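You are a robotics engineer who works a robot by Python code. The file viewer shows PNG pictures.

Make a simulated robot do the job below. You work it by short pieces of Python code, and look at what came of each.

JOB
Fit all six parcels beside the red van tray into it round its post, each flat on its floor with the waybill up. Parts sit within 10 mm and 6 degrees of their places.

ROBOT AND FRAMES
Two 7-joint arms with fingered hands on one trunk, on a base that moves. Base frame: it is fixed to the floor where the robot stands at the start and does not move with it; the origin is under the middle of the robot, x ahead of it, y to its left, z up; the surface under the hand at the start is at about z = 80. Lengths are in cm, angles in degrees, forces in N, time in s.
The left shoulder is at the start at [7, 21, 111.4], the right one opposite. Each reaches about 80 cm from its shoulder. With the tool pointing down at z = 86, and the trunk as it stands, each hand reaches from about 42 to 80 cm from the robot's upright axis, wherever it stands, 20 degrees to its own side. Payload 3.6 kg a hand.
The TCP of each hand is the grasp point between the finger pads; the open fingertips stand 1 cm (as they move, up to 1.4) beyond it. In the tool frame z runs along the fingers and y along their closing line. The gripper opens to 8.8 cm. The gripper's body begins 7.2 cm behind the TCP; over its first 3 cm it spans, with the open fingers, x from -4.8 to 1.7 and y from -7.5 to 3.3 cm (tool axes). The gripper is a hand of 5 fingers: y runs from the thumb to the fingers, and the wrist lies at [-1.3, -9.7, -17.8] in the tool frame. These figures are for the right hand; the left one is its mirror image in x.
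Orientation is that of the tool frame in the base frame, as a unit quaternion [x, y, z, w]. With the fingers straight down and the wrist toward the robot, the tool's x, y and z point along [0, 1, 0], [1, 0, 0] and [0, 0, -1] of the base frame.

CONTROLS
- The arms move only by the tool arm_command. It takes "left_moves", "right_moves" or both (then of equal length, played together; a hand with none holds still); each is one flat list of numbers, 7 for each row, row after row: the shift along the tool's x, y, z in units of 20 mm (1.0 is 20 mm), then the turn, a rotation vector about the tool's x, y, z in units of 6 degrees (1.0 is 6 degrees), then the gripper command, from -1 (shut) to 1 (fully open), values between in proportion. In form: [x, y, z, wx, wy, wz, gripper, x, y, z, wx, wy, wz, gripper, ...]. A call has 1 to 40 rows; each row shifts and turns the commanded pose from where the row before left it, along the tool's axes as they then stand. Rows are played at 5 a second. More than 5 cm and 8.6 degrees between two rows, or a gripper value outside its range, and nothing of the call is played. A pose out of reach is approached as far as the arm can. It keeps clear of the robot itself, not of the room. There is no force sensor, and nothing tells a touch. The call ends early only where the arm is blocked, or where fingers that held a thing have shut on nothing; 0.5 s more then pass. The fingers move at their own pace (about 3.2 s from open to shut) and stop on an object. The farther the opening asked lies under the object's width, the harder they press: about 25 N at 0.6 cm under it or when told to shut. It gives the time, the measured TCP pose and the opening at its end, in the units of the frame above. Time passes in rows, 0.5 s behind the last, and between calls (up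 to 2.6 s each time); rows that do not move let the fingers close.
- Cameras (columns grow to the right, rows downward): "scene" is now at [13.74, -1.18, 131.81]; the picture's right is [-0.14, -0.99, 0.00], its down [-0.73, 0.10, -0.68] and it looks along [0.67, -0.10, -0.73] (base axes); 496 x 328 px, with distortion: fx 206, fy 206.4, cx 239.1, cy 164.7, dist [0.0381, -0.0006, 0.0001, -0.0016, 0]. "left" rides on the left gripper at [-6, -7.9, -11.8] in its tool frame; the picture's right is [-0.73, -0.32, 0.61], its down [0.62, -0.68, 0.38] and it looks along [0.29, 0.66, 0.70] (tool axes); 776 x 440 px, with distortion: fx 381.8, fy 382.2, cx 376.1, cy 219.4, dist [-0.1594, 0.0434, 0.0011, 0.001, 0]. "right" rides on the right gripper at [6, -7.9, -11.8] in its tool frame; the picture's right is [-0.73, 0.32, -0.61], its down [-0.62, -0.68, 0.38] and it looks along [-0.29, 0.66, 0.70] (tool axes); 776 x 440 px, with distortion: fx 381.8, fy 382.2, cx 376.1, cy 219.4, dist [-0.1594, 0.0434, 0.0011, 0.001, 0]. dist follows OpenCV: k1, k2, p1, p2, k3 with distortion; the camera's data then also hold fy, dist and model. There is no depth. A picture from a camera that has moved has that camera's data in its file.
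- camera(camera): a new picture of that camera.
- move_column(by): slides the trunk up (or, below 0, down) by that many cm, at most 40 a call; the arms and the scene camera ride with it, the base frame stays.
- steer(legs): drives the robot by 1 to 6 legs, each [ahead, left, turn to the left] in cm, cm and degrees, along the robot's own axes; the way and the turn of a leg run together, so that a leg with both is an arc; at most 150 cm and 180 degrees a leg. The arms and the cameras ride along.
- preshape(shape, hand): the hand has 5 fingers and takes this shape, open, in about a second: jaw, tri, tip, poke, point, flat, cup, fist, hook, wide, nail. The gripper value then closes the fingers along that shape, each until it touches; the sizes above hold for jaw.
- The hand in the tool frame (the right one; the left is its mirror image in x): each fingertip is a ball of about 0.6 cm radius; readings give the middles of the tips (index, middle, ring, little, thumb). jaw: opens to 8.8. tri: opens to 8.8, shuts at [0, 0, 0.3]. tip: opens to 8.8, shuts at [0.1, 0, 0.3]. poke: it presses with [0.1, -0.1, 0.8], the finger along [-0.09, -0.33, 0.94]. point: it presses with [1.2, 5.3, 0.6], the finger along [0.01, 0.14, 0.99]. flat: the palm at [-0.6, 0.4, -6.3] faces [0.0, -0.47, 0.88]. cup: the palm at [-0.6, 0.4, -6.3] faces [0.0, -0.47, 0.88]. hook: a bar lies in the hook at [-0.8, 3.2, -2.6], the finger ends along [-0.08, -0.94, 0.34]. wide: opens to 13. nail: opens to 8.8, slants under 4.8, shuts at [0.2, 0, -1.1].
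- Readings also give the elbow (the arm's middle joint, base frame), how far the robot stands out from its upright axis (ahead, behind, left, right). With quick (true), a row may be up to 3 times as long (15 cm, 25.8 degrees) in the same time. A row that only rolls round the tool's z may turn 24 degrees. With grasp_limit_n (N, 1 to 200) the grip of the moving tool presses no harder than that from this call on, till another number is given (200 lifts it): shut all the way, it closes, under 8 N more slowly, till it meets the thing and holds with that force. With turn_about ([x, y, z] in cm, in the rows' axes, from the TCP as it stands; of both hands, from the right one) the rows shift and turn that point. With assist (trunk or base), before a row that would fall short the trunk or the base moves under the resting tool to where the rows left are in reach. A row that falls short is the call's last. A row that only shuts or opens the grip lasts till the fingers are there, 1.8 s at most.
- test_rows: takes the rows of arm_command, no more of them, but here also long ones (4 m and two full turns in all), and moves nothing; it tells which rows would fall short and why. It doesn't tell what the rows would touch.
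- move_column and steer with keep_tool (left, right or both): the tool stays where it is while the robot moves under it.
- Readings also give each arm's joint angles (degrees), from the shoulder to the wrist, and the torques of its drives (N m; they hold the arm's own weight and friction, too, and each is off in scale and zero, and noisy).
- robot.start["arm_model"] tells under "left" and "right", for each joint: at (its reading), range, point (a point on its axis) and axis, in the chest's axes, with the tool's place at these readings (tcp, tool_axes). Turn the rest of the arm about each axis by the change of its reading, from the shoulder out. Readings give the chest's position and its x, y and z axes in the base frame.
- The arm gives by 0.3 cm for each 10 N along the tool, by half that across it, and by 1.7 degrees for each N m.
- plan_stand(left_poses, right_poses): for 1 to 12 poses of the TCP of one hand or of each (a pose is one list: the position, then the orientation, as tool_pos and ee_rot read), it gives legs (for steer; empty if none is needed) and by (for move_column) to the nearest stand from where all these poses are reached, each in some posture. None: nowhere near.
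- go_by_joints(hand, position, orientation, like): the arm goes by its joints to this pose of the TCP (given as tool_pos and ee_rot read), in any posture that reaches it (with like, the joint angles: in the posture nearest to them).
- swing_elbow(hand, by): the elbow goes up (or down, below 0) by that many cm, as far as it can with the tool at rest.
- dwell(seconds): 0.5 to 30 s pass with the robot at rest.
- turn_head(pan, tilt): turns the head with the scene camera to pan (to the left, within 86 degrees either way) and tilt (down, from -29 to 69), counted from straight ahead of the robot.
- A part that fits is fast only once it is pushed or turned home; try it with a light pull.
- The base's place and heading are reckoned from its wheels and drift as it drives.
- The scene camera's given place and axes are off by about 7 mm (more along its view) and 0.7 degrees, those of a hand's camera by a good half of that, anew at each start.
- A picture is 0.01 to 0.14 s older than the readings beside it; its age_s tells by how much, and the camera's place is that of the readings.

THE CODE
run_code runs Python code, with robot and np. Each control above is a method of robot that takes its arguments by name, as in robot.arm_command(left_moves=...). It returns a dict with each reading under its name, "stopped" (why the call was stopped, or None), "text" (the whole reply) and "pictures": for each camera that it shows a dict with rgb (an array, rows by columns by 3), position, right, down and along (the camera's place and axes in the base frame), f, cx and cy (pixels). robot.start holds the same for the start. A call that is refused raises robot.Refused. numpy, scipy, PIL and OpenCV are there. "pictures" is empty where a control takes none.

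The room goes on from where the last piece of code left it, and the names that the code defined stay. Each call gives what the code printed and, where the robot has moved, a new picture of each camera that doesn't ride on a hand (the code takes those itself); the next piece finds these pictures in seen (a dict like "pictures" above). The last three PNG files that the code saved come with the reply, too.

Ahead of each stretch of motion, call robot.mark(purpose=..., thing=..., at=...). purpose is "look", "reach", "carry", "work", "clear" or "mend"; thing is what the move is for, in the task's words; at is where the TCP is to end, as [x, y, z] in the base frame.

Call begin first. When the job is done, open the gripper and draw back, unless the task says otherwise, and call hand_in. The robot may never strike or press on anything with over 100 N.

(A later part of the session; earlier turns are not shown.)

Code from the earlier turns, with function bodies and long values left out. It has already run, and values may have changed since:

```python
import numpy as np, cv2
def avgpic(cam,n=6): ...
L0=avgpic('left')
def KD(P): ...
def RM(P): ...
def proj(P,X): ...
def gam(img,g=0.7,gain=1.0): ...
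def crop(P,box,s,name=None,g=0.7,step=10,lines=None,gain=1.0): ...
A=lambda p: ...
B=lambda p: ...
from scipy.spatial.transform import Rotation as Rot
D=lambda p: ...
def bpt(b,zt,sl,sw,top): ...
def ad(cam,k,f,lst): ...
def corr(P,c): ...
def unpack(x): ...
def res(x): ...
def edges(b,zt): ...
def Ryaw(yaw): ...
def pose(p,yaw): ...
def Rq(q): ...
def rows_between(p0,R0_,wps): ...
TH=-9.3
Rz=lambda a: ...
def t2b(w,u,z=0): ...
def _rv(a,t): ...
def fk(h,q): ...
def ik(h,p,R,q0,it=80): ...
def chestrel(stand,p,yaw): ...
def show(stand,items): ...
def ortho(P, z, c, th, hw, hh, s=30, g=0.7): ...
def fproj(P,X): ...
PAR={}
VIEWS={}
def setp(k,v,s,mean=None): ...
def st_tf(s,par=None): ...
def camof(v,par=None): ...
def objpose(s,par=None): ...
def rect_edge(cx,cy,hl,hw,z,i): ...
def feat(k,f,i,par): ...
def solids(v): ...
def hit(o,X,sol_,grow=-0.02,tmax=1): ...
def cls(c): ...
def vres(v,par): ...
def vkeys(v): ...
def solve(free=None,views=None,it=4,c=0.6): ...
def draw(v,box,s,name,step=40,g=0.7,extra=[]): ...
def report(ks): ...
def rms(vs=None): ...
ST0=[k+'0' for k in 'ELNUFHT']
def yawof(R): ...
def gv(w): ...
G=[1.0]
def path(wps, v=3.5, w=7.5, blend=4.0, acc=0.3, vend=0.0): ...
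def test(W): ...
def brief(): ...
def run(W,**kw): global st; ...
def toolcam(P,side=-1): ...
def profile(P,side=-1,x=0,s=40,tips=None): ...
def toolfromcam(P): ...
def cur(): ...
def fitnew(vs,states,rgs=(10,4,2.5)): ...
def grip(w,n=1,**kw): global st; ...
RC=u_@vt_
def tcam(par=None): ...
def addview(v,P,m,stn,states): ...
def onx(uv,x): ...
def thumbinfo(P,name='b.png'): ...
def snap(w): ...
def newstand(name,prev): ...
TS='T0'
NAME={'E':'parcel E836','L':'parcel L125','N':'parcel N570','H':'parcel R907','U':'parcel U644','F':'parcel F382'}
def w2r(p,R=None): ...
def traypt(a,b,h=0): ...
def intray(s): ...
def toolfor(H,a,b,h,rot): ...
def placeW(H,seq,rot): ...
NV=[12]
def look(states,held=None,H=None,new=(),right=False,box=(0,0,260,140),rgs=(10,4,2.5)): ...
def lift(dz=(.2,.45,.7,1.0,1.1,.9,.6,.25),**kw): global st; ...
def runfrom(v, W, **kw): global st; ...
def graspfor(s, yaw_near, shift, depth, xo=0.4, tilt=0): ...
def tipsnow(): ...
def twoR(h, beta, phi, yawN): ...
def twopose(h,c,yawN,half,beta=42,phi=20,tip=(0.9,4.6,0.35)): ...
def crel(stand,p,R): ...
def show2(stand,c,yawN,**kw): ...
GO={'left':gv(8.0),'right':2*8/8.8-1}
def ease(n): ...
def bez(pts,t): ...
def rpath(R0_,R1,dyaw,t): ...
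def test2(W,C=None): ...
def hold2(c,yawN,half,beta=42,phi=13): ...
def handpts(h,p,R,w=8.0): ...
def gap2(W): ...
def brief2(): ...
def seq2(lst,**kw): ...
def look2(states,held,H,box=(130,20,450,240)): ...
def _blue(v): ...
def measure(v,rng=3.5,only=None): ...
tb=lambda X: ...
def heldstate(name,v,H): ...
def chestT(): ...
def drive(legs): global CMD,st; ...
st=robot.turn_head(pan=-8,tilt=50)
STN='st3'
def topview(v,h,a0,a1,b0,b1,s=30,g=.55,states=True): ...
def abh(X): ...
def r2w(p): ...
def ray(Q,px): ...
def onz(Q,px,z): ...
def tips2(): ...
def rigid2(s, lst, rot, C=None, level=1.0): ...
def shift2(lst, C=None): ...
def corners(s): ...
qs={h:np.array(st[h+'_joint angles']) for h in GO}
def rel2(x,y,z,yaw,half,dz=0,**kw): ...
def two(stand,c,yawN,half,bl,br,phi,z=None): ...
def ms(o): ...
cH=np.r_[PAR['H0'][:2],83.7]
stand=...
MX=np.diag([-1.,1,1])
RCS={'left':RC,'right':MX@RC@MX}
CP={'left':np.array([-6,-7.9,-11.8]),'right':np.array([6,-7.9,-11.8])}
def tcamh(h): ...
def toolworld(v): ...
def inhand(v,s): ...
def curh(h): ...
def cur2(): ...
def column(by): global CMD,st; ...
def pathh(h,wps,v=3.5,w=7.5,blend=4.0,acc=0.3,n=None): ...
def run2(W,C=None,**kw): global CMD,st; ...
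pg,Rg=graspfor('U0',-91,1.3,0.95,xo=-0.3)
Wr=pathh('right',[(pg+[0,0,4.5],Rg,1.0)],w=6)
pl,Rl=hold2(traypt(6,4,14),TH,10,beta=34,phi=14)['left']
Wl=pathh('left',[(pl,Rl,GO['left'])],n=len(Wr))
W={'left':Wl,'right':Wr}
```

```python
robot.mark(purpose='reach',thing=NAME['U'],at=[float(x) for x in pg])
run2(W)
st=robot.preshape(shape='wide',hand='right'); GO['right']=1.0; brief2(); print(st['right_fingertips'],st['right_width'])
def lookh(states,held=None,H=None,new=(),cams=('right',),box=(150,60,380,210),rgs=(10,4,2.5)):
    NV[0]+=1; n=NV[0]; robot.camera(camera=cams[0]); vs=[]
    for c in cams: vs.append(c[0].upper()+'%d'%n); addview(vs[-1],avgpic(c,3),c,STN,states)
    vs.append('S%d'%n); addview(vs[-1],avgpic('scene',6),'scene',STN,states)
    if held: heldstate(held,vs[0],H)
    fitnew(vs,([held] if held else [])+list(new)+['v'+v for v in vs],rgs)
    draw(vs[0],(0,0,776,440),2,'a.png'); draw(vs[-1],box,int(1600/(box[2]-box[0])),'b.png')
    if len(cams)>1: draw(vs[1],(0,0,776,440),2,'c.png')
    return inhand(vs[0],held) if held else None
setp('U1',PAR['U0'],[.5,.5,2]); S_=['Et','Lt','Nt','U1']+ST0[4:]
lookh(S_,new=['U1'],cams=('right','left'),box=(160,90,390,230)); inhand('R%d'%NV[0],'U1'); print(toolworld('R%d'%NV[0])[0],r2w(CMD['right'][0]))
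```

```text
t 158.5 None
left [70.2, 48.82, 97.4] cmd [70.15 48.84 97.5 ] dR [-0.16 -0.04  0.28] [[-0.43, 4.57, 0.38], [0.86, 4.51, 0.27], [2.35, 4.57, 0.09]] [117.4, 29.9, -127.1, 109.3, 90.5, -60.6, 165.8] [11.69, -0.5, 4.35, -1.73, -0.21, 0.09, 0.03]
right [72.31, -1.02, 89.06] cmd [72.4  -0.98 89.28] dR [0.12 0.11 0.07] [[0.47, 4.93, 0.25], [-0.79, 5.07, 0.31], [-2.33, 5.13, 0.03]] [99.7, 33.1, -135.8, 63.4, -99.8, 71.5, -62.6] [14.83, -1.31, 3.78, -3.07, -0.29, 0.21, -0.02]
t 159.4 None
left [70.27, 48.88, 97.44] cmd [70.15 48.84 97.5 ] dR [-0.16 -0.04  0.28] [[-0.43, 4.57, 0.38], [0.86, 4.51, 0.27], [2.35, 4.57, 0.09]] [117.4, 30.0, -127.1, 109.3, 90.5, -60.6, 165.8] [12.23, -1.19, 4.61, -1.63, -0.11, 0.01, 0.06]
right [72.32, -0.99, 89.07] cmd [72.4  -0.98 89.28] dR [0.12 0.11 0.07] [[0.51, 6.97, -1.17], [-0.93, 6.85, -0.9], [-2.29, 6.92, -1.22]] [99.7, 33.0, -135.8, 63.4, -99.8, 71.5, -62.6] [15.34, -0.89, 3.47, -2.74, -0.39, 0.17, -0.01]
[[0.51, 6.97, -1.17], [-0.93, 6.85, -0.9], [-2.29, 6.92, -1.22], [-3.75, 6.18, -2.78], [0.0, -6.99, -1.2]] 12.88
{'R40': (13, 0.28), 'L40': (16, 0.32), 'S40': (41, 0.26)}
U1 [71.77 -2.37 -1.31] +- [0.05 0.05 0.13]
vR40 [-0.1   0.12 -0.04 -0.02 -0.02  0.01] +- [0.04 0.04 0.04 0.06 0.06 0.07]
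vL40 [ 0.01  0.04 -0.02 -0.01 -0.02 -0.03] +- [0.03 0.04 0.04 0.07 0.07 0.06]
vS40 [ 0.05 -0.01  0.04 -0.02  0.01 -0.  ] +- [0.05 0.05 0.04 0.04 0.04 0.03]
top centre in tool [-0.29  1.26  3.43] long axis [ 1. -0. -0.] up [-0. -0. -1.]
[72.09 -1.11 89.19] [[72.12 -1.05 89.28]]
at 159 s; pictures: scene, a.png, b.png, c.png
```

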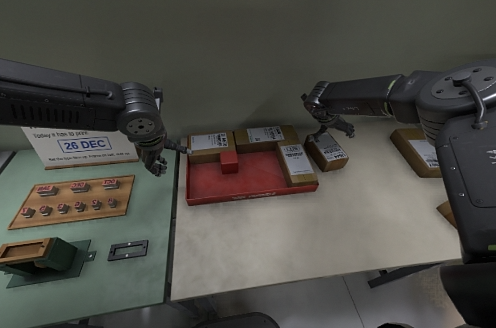

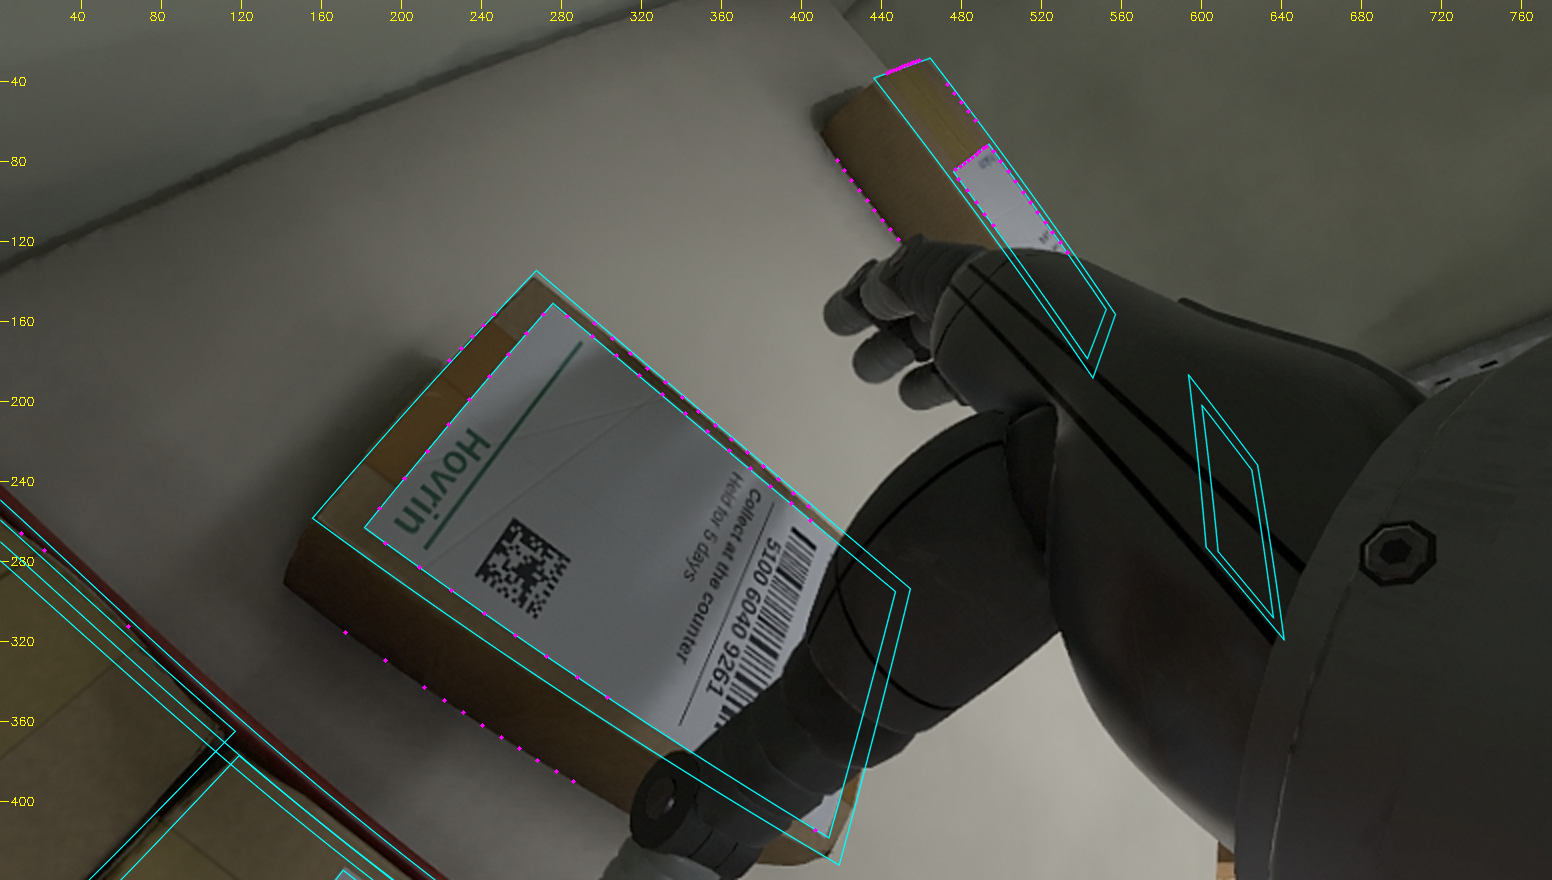

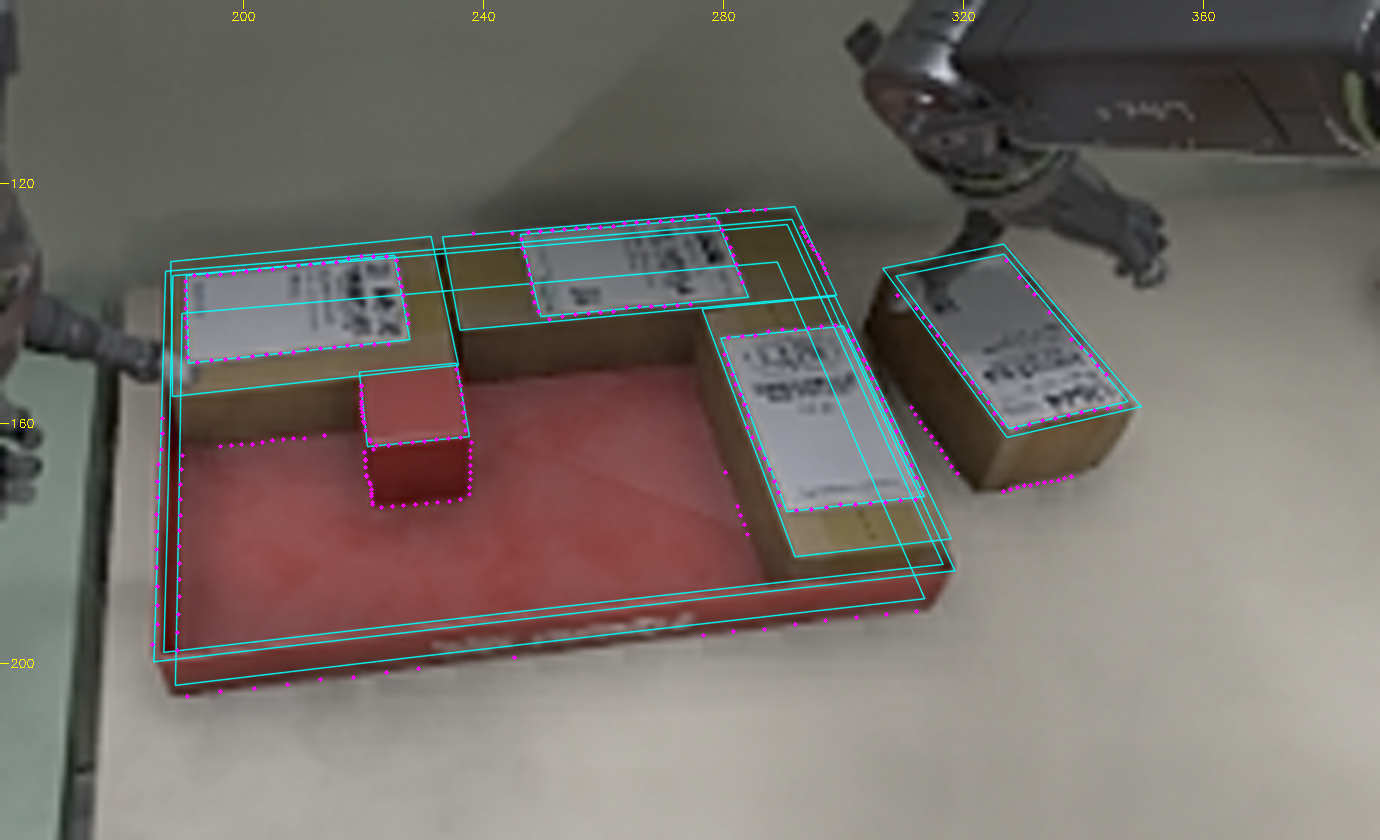

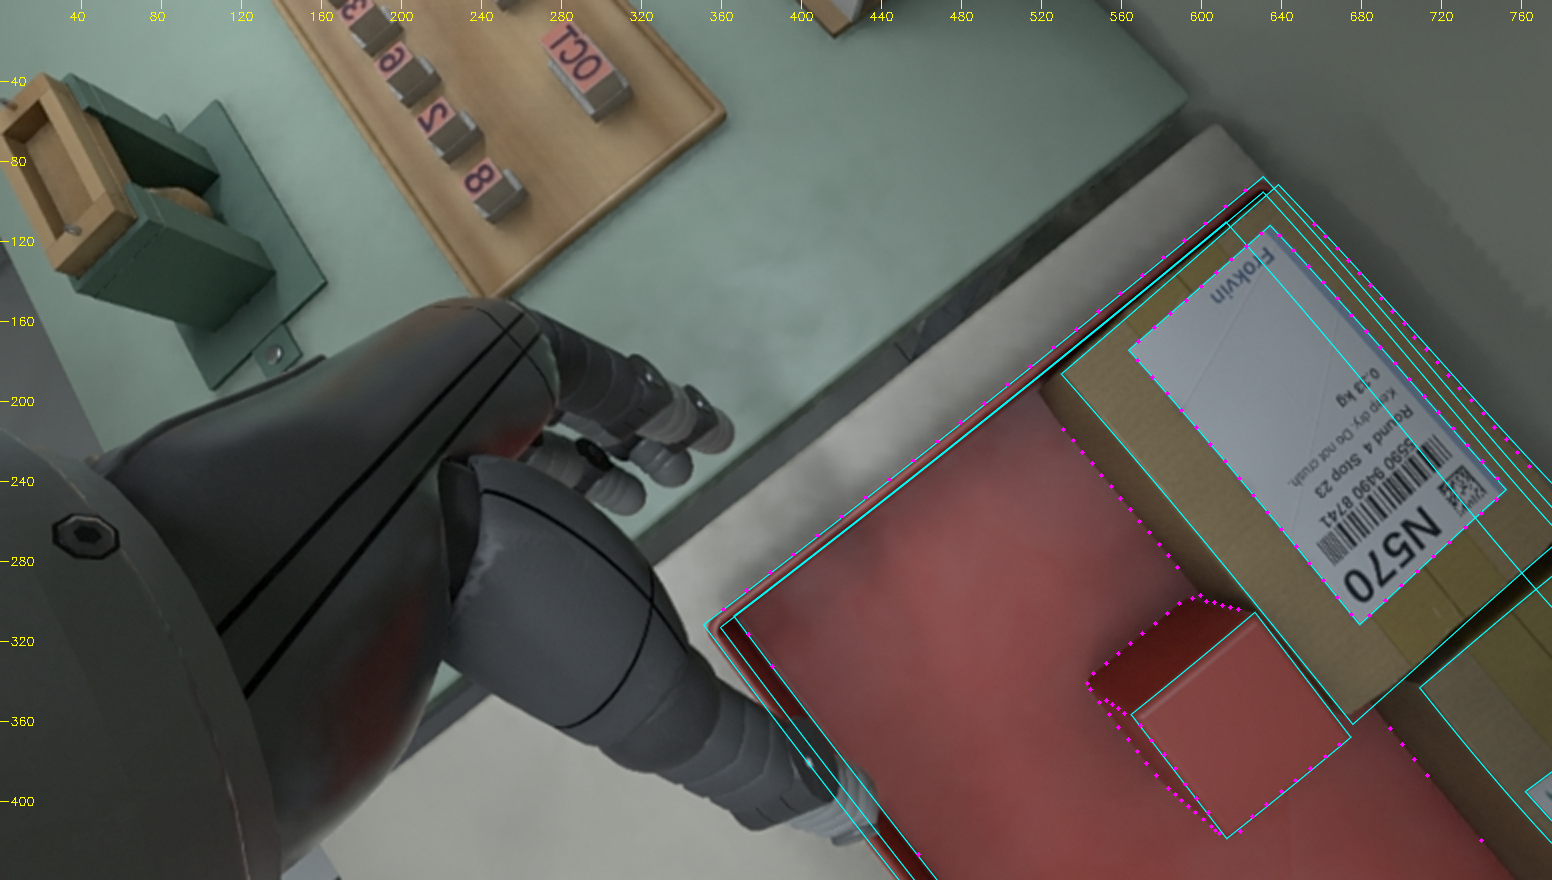

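```python
p,R=CMD['right']
W={'right':pathh('right',[(p+[0,0,-2.2],R,gv(11.9)),(p+[0,0,-4.38],R,gv(11.9))],v=1.6,acc=.4)}
run2(W); print(st['right_fingertips'],st['right_width'])
def griph(h,w,n=1,**kw):
    global st
    st=robot.arm_command(**{h+'_moves':[0,0,0,0,0,0,gv(w)]*n},**kw); GO[h]=gv(w); print(st['t'],st['stopped'],st[h+'_width'],st[h+'_fingertips'],st[h+'_tool_pos'],st[h+'_joint torques'])
if not st['stopped']:
    griph('right',7.7,grasp_limit_n=5)
    setp('U2',PAR['U1'],[.5,.5,2]); S_=['Et','Lt','Nt','U2']+ST0[4:]
    lookh(S_,new=['U2'],box=(160,90,390,230)); HU=inhand('R%d'%NV[0],'U2')
```

```text
t 161.0 None
left [70.28, 48.86, 97.45] cmd [70.15 48.84 97.5 ] dR [-0.16 -0.04  0.28] [[-0.43, 4.57, 0.38], [0.86, 4.51, 0.27], [2.35, 4.57, 0.09]] [117.0, 29.9, -127.1, 109.2, 90.1, -60.5, 166.0] [11.76, -1.6, 4.51, -1.77, -0.12, 0.03, 0.05]
right [72.36, -0.83, 84.69] cmd [72.4  -0.98 84.9 ] dR [0.12 0.11 0.07] [[0.48, 6.49, -0.68], [-0.92, 6.54, -0.6], [-2.26, 6.58, -1.02]] [91.6, 31.8, -131.7, 58.0, -103.4, 69.5, -62.0] [15.1, 0.45, 3.47, -2.44, -0.42, 0.11, 0.02]
[[0.48, 6.49, -0.68], [-0.92, 6.54, -0.6], [-2.26, 6.58, -1.02], [-3.76, 6.28, -2.81], [-0.04, -6.44, -0.82]] 11.85
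162.9 None 9.1 [[0.51, 5.42, -0.19], [-0.84, 4.81, 0.34], [-2.22, 4.88, 0.0], [-3.6, 4.6, -1.51], [-0.01, -5.09, 0.1]] [72.32, -0.83, 84.73] [14.93, 0.72, 3.13, -2.52, -0.2, 0.2, -0.05]
{'R41': (14, 0.24), 'S41': (33, 0.29)}
U2 [71.79 -1.14 -1.63] +- [0.05 0.06 0.11]
vR41 [-0.06 -0.   -0.02 -0.04 -0.01 -0.02] +- [0.04 0.04 0.04 0.05 0.05 0.06]
vS41 [ 0.01 -0.01  0.   -0.01  0.   -0.03] +- [0.05 0.05 0.05 0.04 0.04 0.05]
top centre in tool [-0.25  0.13 -0.88] long axis [1.   0.01 0.  ] up [ 0.  0. -1.]
at 163 s; pictures: scene, a.png, b.png
```

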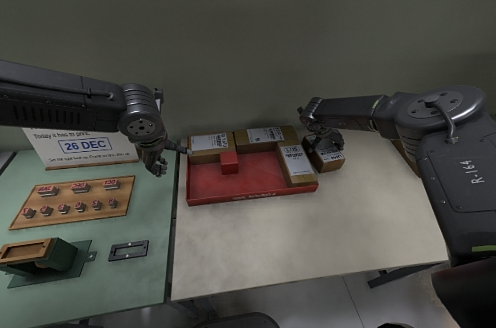

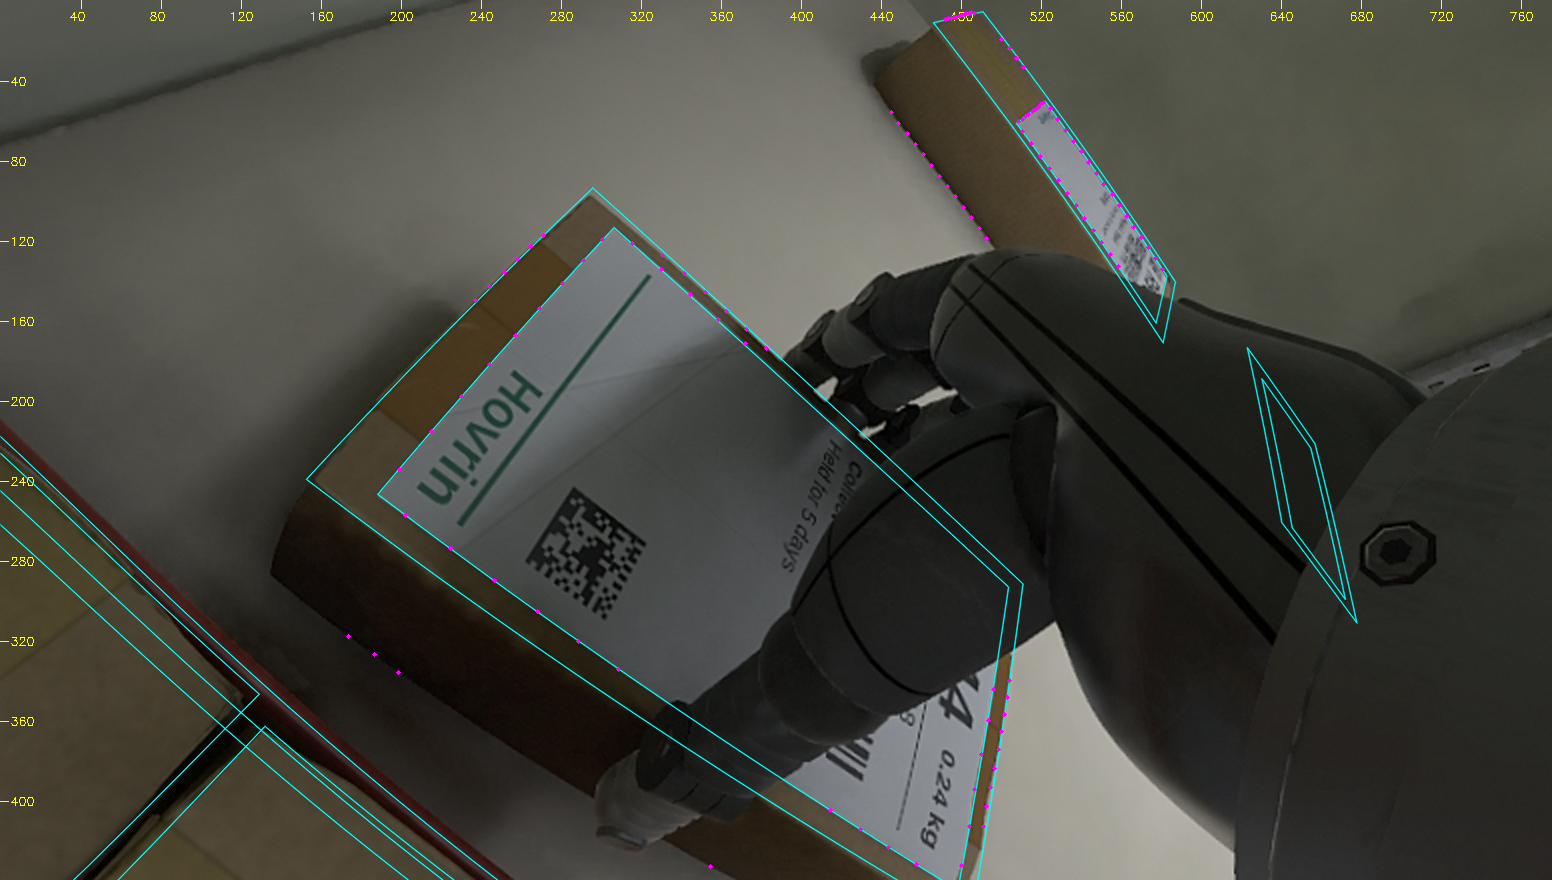

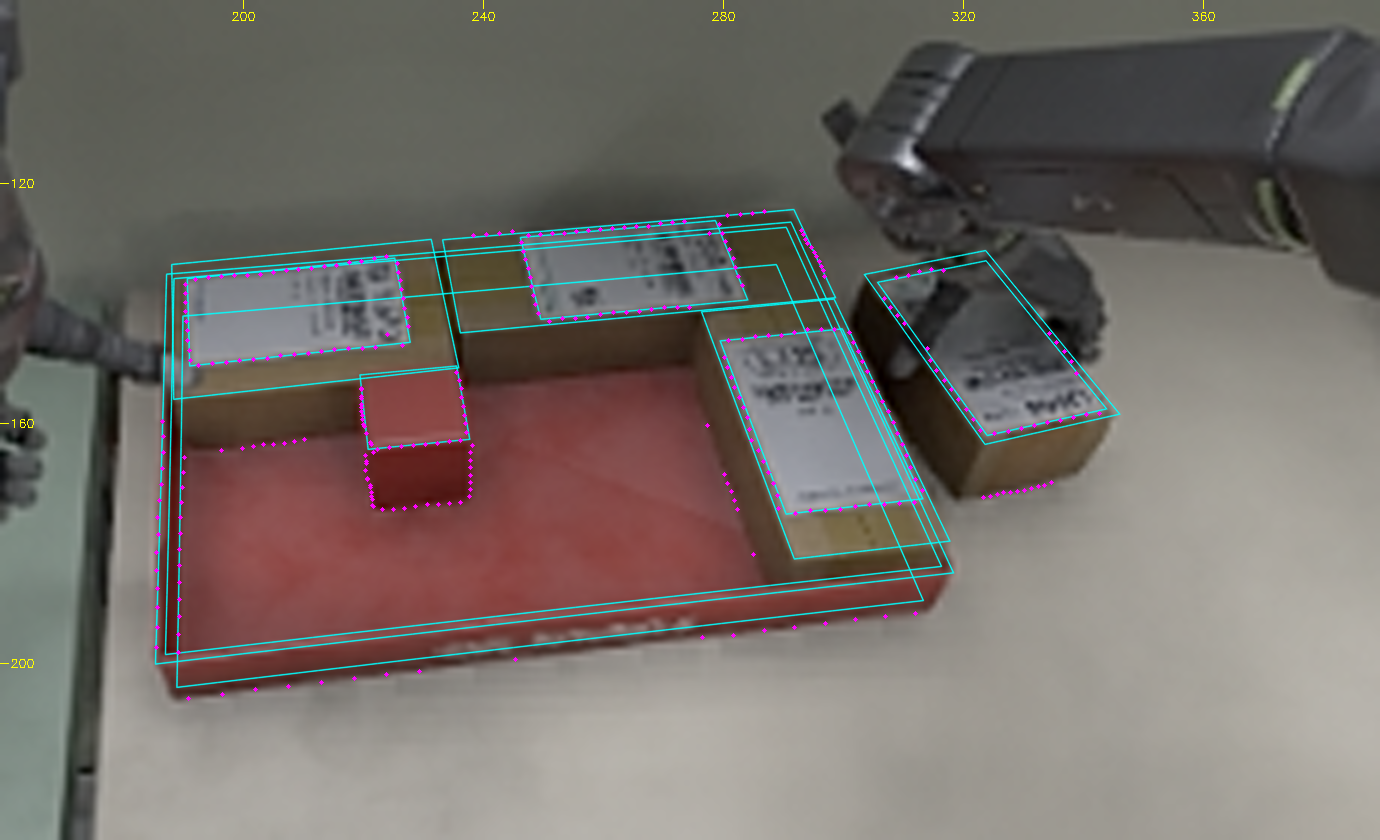

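```python
griph('right',7.0,n=3,grasp_limit_n=12)
if 7.9<st['right_width']<8.9:
    robot.mark(purpose='carry',thing=NAME['U'],at=[float(x) for x in w2r(traypt(24.5,14.5,5.3))[0]])
    p,R=CMD['right']; run2({'right':[(p+[0,0,z],R,GO['right']) for z in np.cumsum((.2,.45,.7,1.0,1.1,.9,.6,.25))]},grasp_limit_n=14); print(st['right_width'],st['right_fingertips'])
    S_=['Et','Lt','Nt','Uh1']+ST0[4:]
    HU=lookh(S_,'Uh1',HU,box=(160,90,390,230)); intray('Uh1')
```

```text
163.8 None 8.54 [[0.5, 5.07, -0.05], [-0.97, 4.89, 0.34], [-2.35, 4.91, 0.12], [-3.61, 4.4, -1.45], [-0.02, -4.87, 0.27]] [72.37, -0.9, 84.87] [13.83, -0.04, 2.82, -2.87, -0.32, 0.21, -0.01]
t 165.8 None
left [70.3, 48.83, 97.46] cmd [70.15 48.84 97.5 ] dR [-0.16 -0.04  0.28] [[-0.43, 4.57, 0.38], [0.86, 4.51, 0.27], [2.35, 4.57, 0.09]] [117.0, 29.9, -127.1, 109.2, 90.1, -60.5, 166.0] [12.23, -1.27, 4.7, -1.6, -0.13, 0.01, 0.09]
right [72.23, -0.97, 89.81] cmd [72.4  -0.98 90.1 ] dR [0.12 0.11 0.07] [[0.44, 5.0, 0.02], [-0.99, 4.82, 0.33], [-2.35, 4.91, 0.12]] [98.6, 34.9, -131.2, 64.4, -103.2, 74.3, -62.9] [16.84, -0.45, 4.38, -2.82, -0.49, 0.33, -0.02]
8.67 [[0.44, 5.0, 0.02], [-0.99, 4.82, 0.33], [-2.35, 4.91, 0.12], [-3.61, 4.4, -1.45], [-0.02, -4.87, 0.27]]
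{'R42': (14, 0.28), 'S42': (42, 0.26)}
Uh1 [71.74 -1.33 -2.21 85.06 -0.54 -0.13] +- [0.05 0.06 0.13 0.05 0.2  0.18]
vR42 [-0.04  0.04  0.02  0.03  0.01 -0.01] +- [0.04 0.04 0.04 0.05 0.06 0.08]
vS42 [ 0.05 -0.02  0.05 -0.01  0.03 -0.  ] +- [0.05 0.05 0.04 0.04 0.04 0.03]
top centre in tool [-0.25  0.23 -0.77] long axis [ 1.    0.01 -0.  ] up [-0.   -0.01 -1.  ]
Uh1 centre a,b,h 48.72 14.18 4.48 yaw -82.76 a [43.58 45.4  52.04 53.86] b [ 6.49  7.57 20.8  21.87] h [4.5  4.42 4.53 4.45]
at 166 s; pictures: scene, a.png, b.png
```

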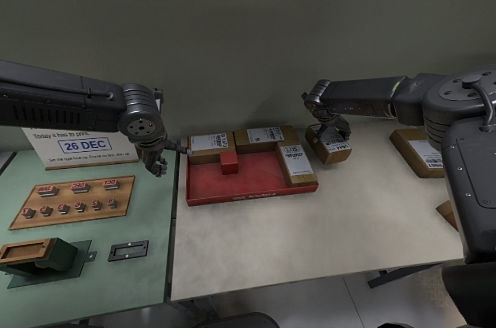

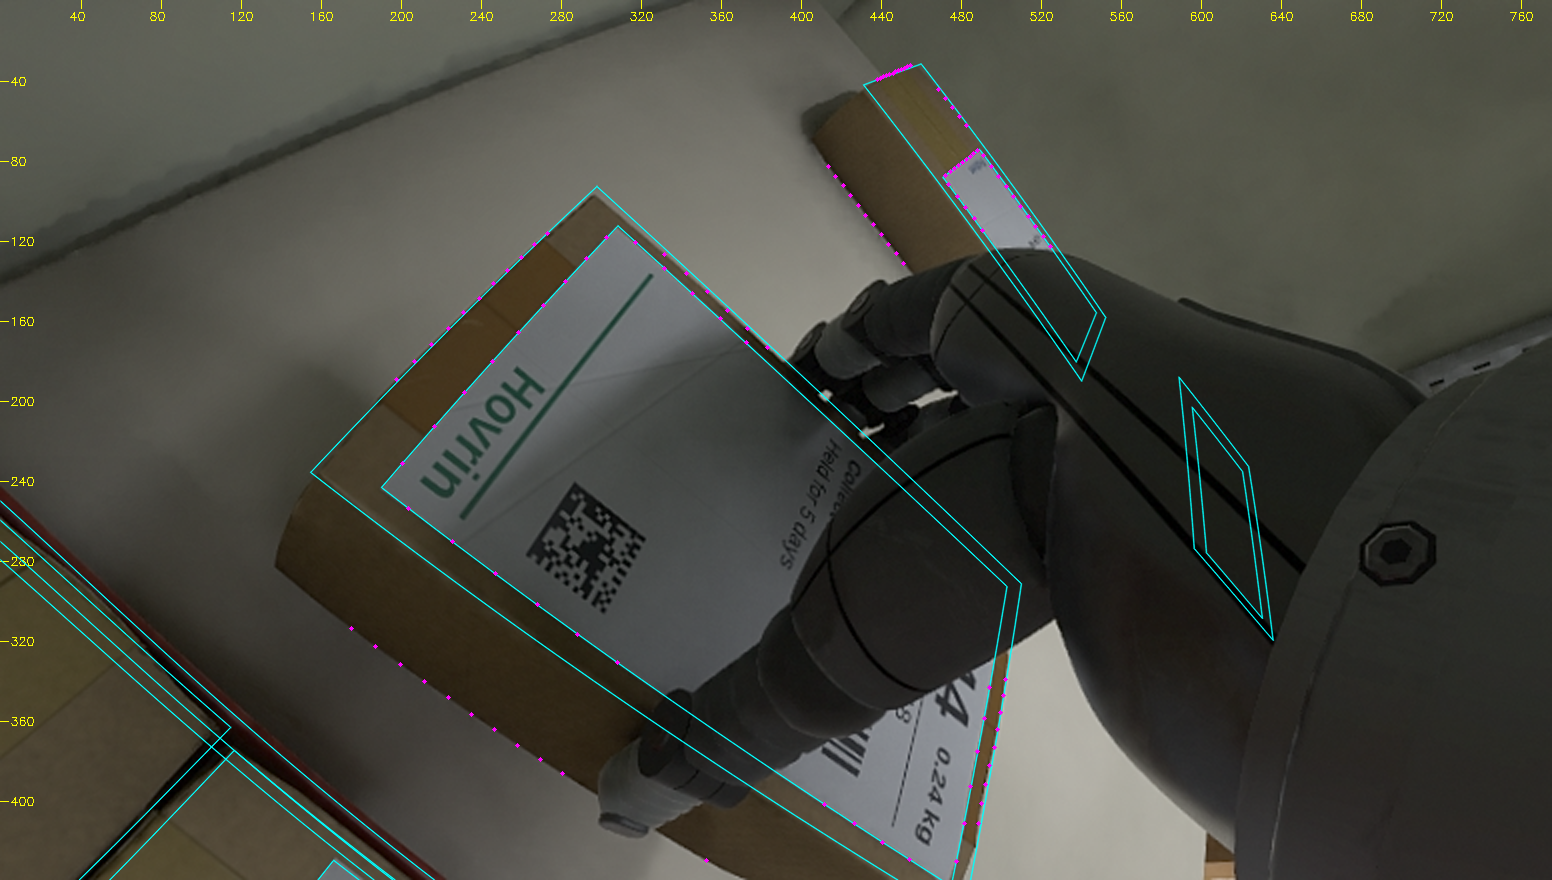

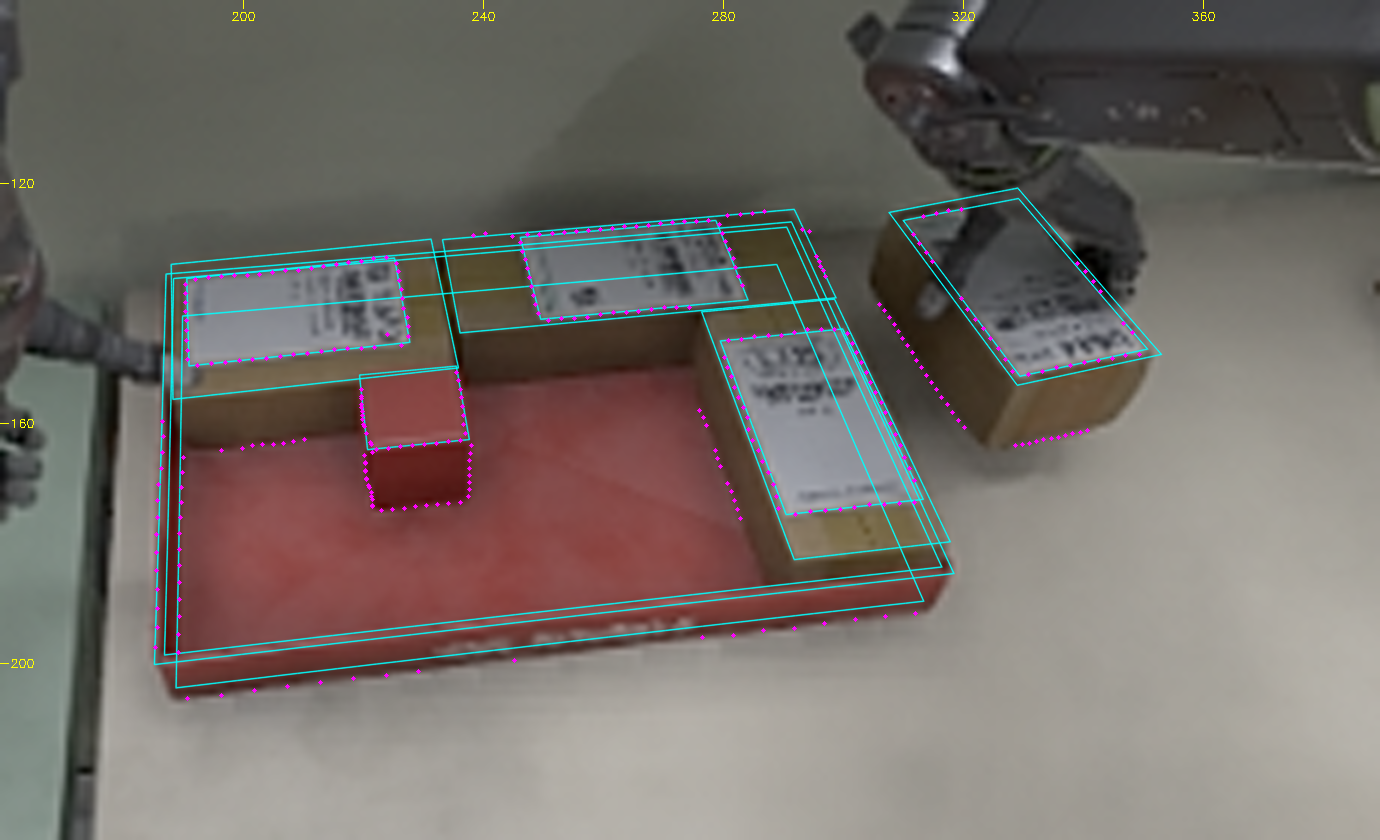

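```python
def toolfor2(H,a,b,h,rot,tilt=0):
    # tilt>0: the near edge lower than the far edge
    ax=traypt(1,0)-traypt(0,0); Ro=Rot.from_rotvec(ax*np.radians(tilt)).as_matrix()@Rz(PAR[TS][2]+rot); Rt=Ro@H[0].T; return w2r(traypt(a,b,h)-Rt@H[1],Rt)
def corr(h,v):
    # commanded minus fitted pose
    p,R=w2r(*toolworld(v)); return CMD[h][0]-p,CMD[h][1]@R.T
def applyc(c,pR): return pR[0]+c[0],c[1]@pR[1]
c_=corr('right','R42'); print(c_[0]); g=GO['right']
W={'right':pathh('right',[(*applyc(c_,toolfor2(HU,47,14,7.4,-74)),g),(*applyc(c_,toolfor2(HU,27,13.9,7.6,-7)),g),(*applyc(c_,toolfor2(HU,24.55,13.9,6.4,0)),g)],v=2.6,w=6.5,blend=3,acc=.25)}
if test2(W,CMD):
    run2(W); print(st['right_width'],st['right_fingertips'])
    S_=['Et','Lt','Nt','Uh2']+ST0[4:]
    HU=lookh(S_,'Uh2',HU,box=(160,90,390,230)); intray('Uh2'); intray('Lt'); intray('Et'); print(corners('Uh2')); print(tips2()['right'])
```

```text
[ 0.14 -0.02  0.19]
17 ['every row is in reach']
t 169.8 None
left [70.3, 48.87, 97.45] cmd [70.15 48.84 97.5 ] dR [-0.16 -0.04  0.28] [[-0.43, 4.57, 0.38], [0.86, 4.51, 0.27], [2.35, 4.57, 0.09]] [117.2, 30.0, -127.0, 109.2, 90.3, -60.7, 165.8] [12.06, -0.98, 4.57, -1.68, -0.11, 0.03, 0.05]
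right [75.54, 22.98, 91.83] cmd [75.62 22.92 92.03] dR [ 0.24 -0.18  0.17] [[0.62, 4.84, 0.04], [-0.88, 4.79, 0.3], [-2.35, 4.81, 0.05]] [101.4, 34.5, -122.1, 93.2, -120.9, 48.2, -104.1] [15.11, -0.92, 6.62, -1.91, -0.39, -0.32, -0.02]
8.6 [[0.62, 4.84, 0.04], [-0.88, 4.79, 0.3], [-2.35, 4.81, 0.05], [-3.61, 4.4, -1.45], [-0.05, -4.84, 0.19]]
{'R43': (14, 0.2), 'S43': (33, 0.25)}
Uh2 [75.21 22.43 80.87 87.1   0.59  1.23] +- [0.06 0.05 0.13 0.05 0.23 0.22]
vR43 [-0.01 -0.02 -0.    0.    0.   -0.03] +- [0.03 0.04 0.04 0.07 0.07 0.06]
vS43 [ 0.03 -0.01 -0.   -0.01  0.01 -0.02] +- [0.05 0.05 0.04 0.04 0.04 0.03]
top centre in tool [-0.23  0.16 -0.78] long axis [1.   0.01 0.01] up [ 0.01 -0.   -1.  ]
Uh2 centre a,b,h 24.72 13.71 6.52 yaw 0.31 a [17.48 17.53 31.9  31.95] b [ 9.41  9.49 17.93 18.01] h [6.64 6.72 6.33 6.41]
Lt centre a,b,h 36.56 9.57 -0.00 yaw -89.68 a [32.3  32.41 40.7  40.81] b [ 0.34  0.39 18.76 18.81] h [-0. -0. -0. -0.]
Et centre a,b,h 29.22 23.35 -0.00 yaw 0.19 a [17.47 17.5  40.94 40.96] b [19.05 19.13 27.57 27.65] h [-0. -0. -0. -0.]
[[31.9  18.01  6.64]
 [31.95  9.49  6.72]
 [17.48 17.93  6.33]
 [17.53  9.41  6.41]
 [31.78 18.07 12.26]
 [31.83  9.54 12.35]
 [17.36 17.99 11.95]
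 [17.41  9.46 12.04]]
[[23.64 18.54 11.12]
 [25.16 18.49 10.92]
 [26.48 18.5  11.32]
 [27.86 18.12 12.72]
 [24.35  8.72 11.12]]
at 170 s; pictures: scene, a.png, b.png
```

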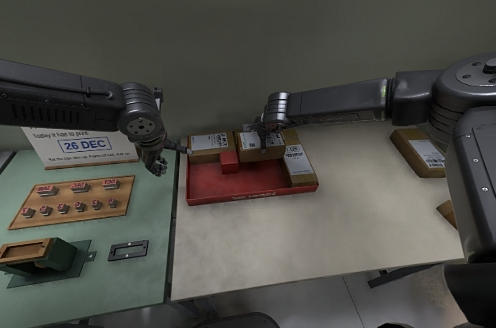

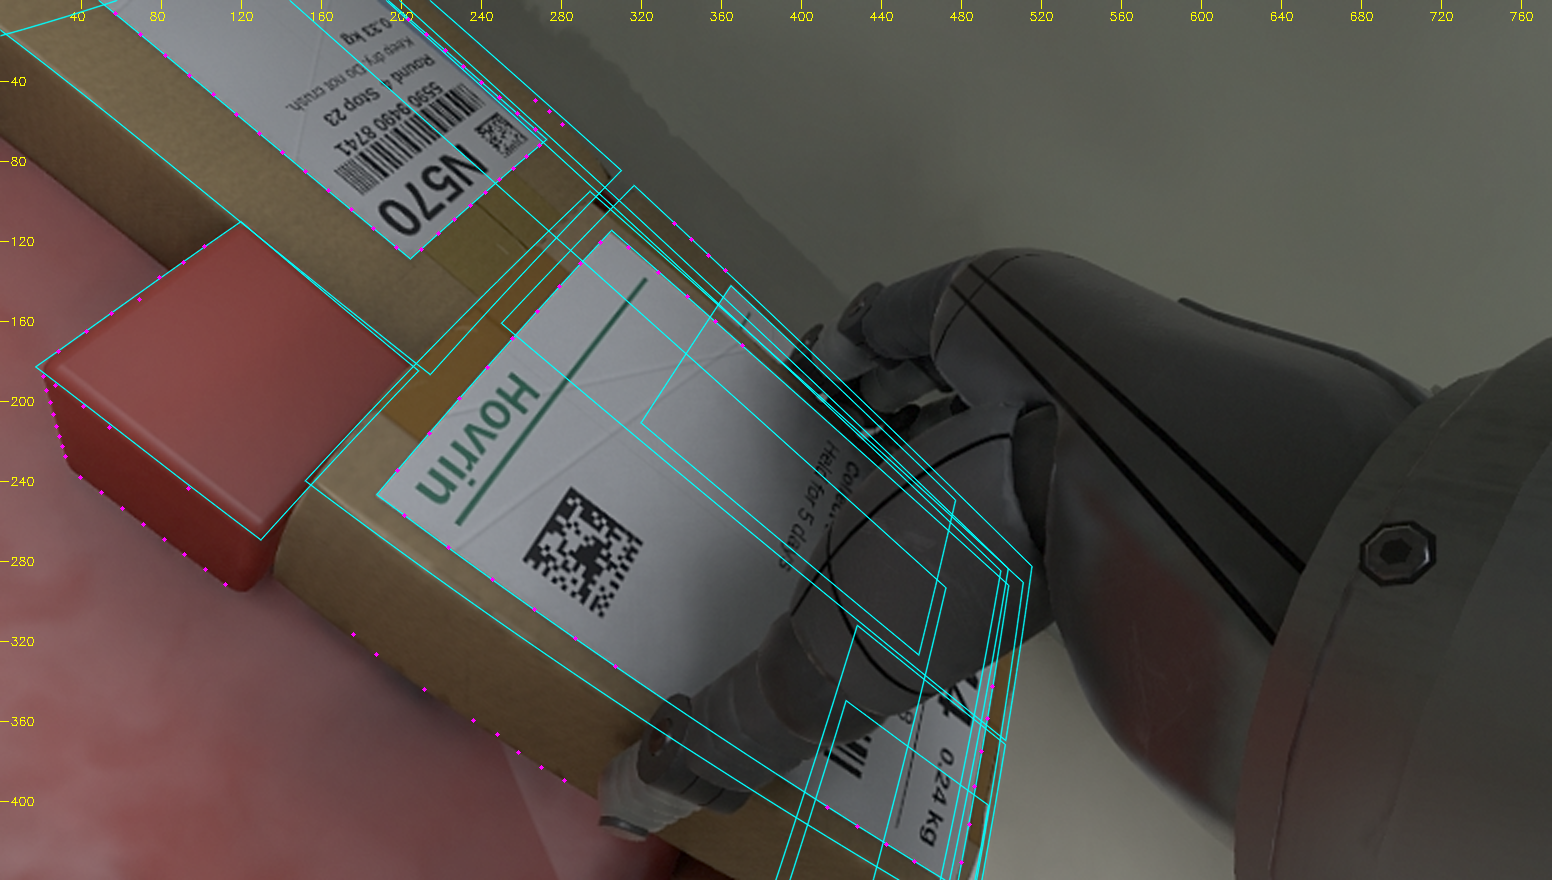

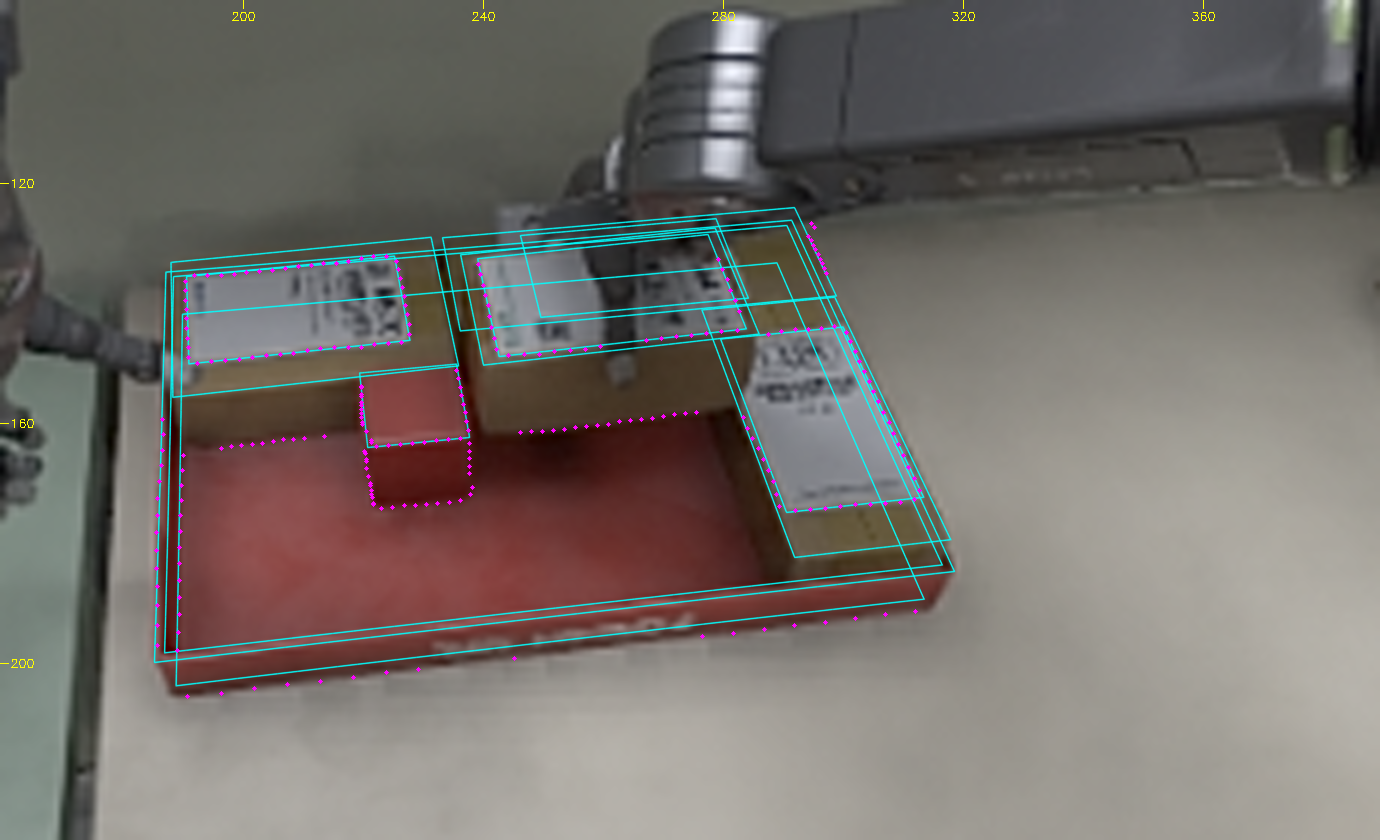

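```python
c_=corr('right','R43'); print(c_[0]); g=GO['right']
W={'right':pathh('right',[(*applyc(c_,toolfor2(HU,24.58,13.9,6.0,0.1)),g),(*applyc(c_,toolfor2(HU,24.58,14.2,3.8,0.1)),g),(*applyc(c_,toolfor2(HU,24.58,14.55,2.2,0.1,2)),g),(*applyc(c_,toolfor2(HU,24.58,14.63,.68,0.1,7)),g)],v=1.0,w=3,blend=1,acc=.4)}
if test2(W,CMD):
    run2(W); print(st['right_width'],st['right_fingertips'])
    S_=['Et','Lt','Nt','Uh3']+ST0[4:]
    HU=lookh(S_,'Uh3',HU,box=(160,90,390,230)); intray('Uh3'); print(corners('Uh3')); print(tips2()['right'])
```

```text
[0.22 0.04 0.08]
8 ['every row is in reach']
t 171.9 None
left [70.31, 48.87, 97.45] cmd [70.15 48.84 97.5 ] dR [-0.16 -0.04  0.28] [[-0.43, 4.57, 0.38], [0.86, 4.51, 0.27], [2.35, 4.57, 0.09]] [117.2, 30.0, -127.0, 109.2, 90.4, -60.7, 165.8] [12.41, -0.88, 4.57, -1.56, -0.14, 0.01, 0.05]
right [75.72, 23.05, 85.99] cmd [75.91 22.91 86.13] dR [ 0.05 -0.17 -0.17] [[0.54, 4.91, 0.13], [-0.88, 4.79, 0.3], [-2.32, 4.7, 0.14]] [91.9, 34.8, -122.2, 92.9, -144.3, 45.1, -87.8] [14.93, -0.21, 6.11, -1.01, -0.56, -0.1, 0.05]
8.6 [[0.54, 4.91, 0.13], [-0.88, 4.79, 0.3], [-2.32, 4.7, 0.14], [-3.61, 4.4, -1.45], [-0.05, -4.84, 0.19]]
{'R44': (15, 0.17), 'S44': (27, 0.33)}
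Uh3 [76.28 22.49 80.73 81.36 -7.06 -0.22] +- [0.06 0.05 0.14 0.04 0.26 0.23]
vR44 [-0.05  0.09 -0.08  0.08  0.05  0.03] +- [0.03 0.03 0.03 0.06 0.07 0.04]
vS44 [ 0.02 -0.01 -0.01 -0.02  0.    0.01] +- [0.05 0.05 0.05 0.04 0.04 0.05]
top centre in tool [-0.24  0.13 -0.79] long axis [1.   0.01 0.01] up [ 0.01 -0.   -1.  ]
Uh3 centre a,b,h 24.47 14.77 0.75 yaw 0.17 a [17.25 17.27 31.67 31.69] b [10.51 10.56 18.97 19.02] h [1.25 0.2  1.3  0.26]
[[31.67 19.02  1.25]
 [31.69 10.56  0.2 ]
 [17.25 18.97  1.3 ]
 [17.27 10.51  0.26]
 [31.69 18.33  6.83]
 [31.71  9.87  5.78]
 [17.27 18.28  6.88]
 [17.29  9.82  5.84]]
[[23.7  18.84  5.9 ]
 [25.13 18.77  5.7 ]
 [26.54 18.8   5.9 ]
 [27.86 18.21  7.3 ]
 [24.39  9.12  4.6 ]]
at 172 s; pictures: scene, a.png, b.png
```

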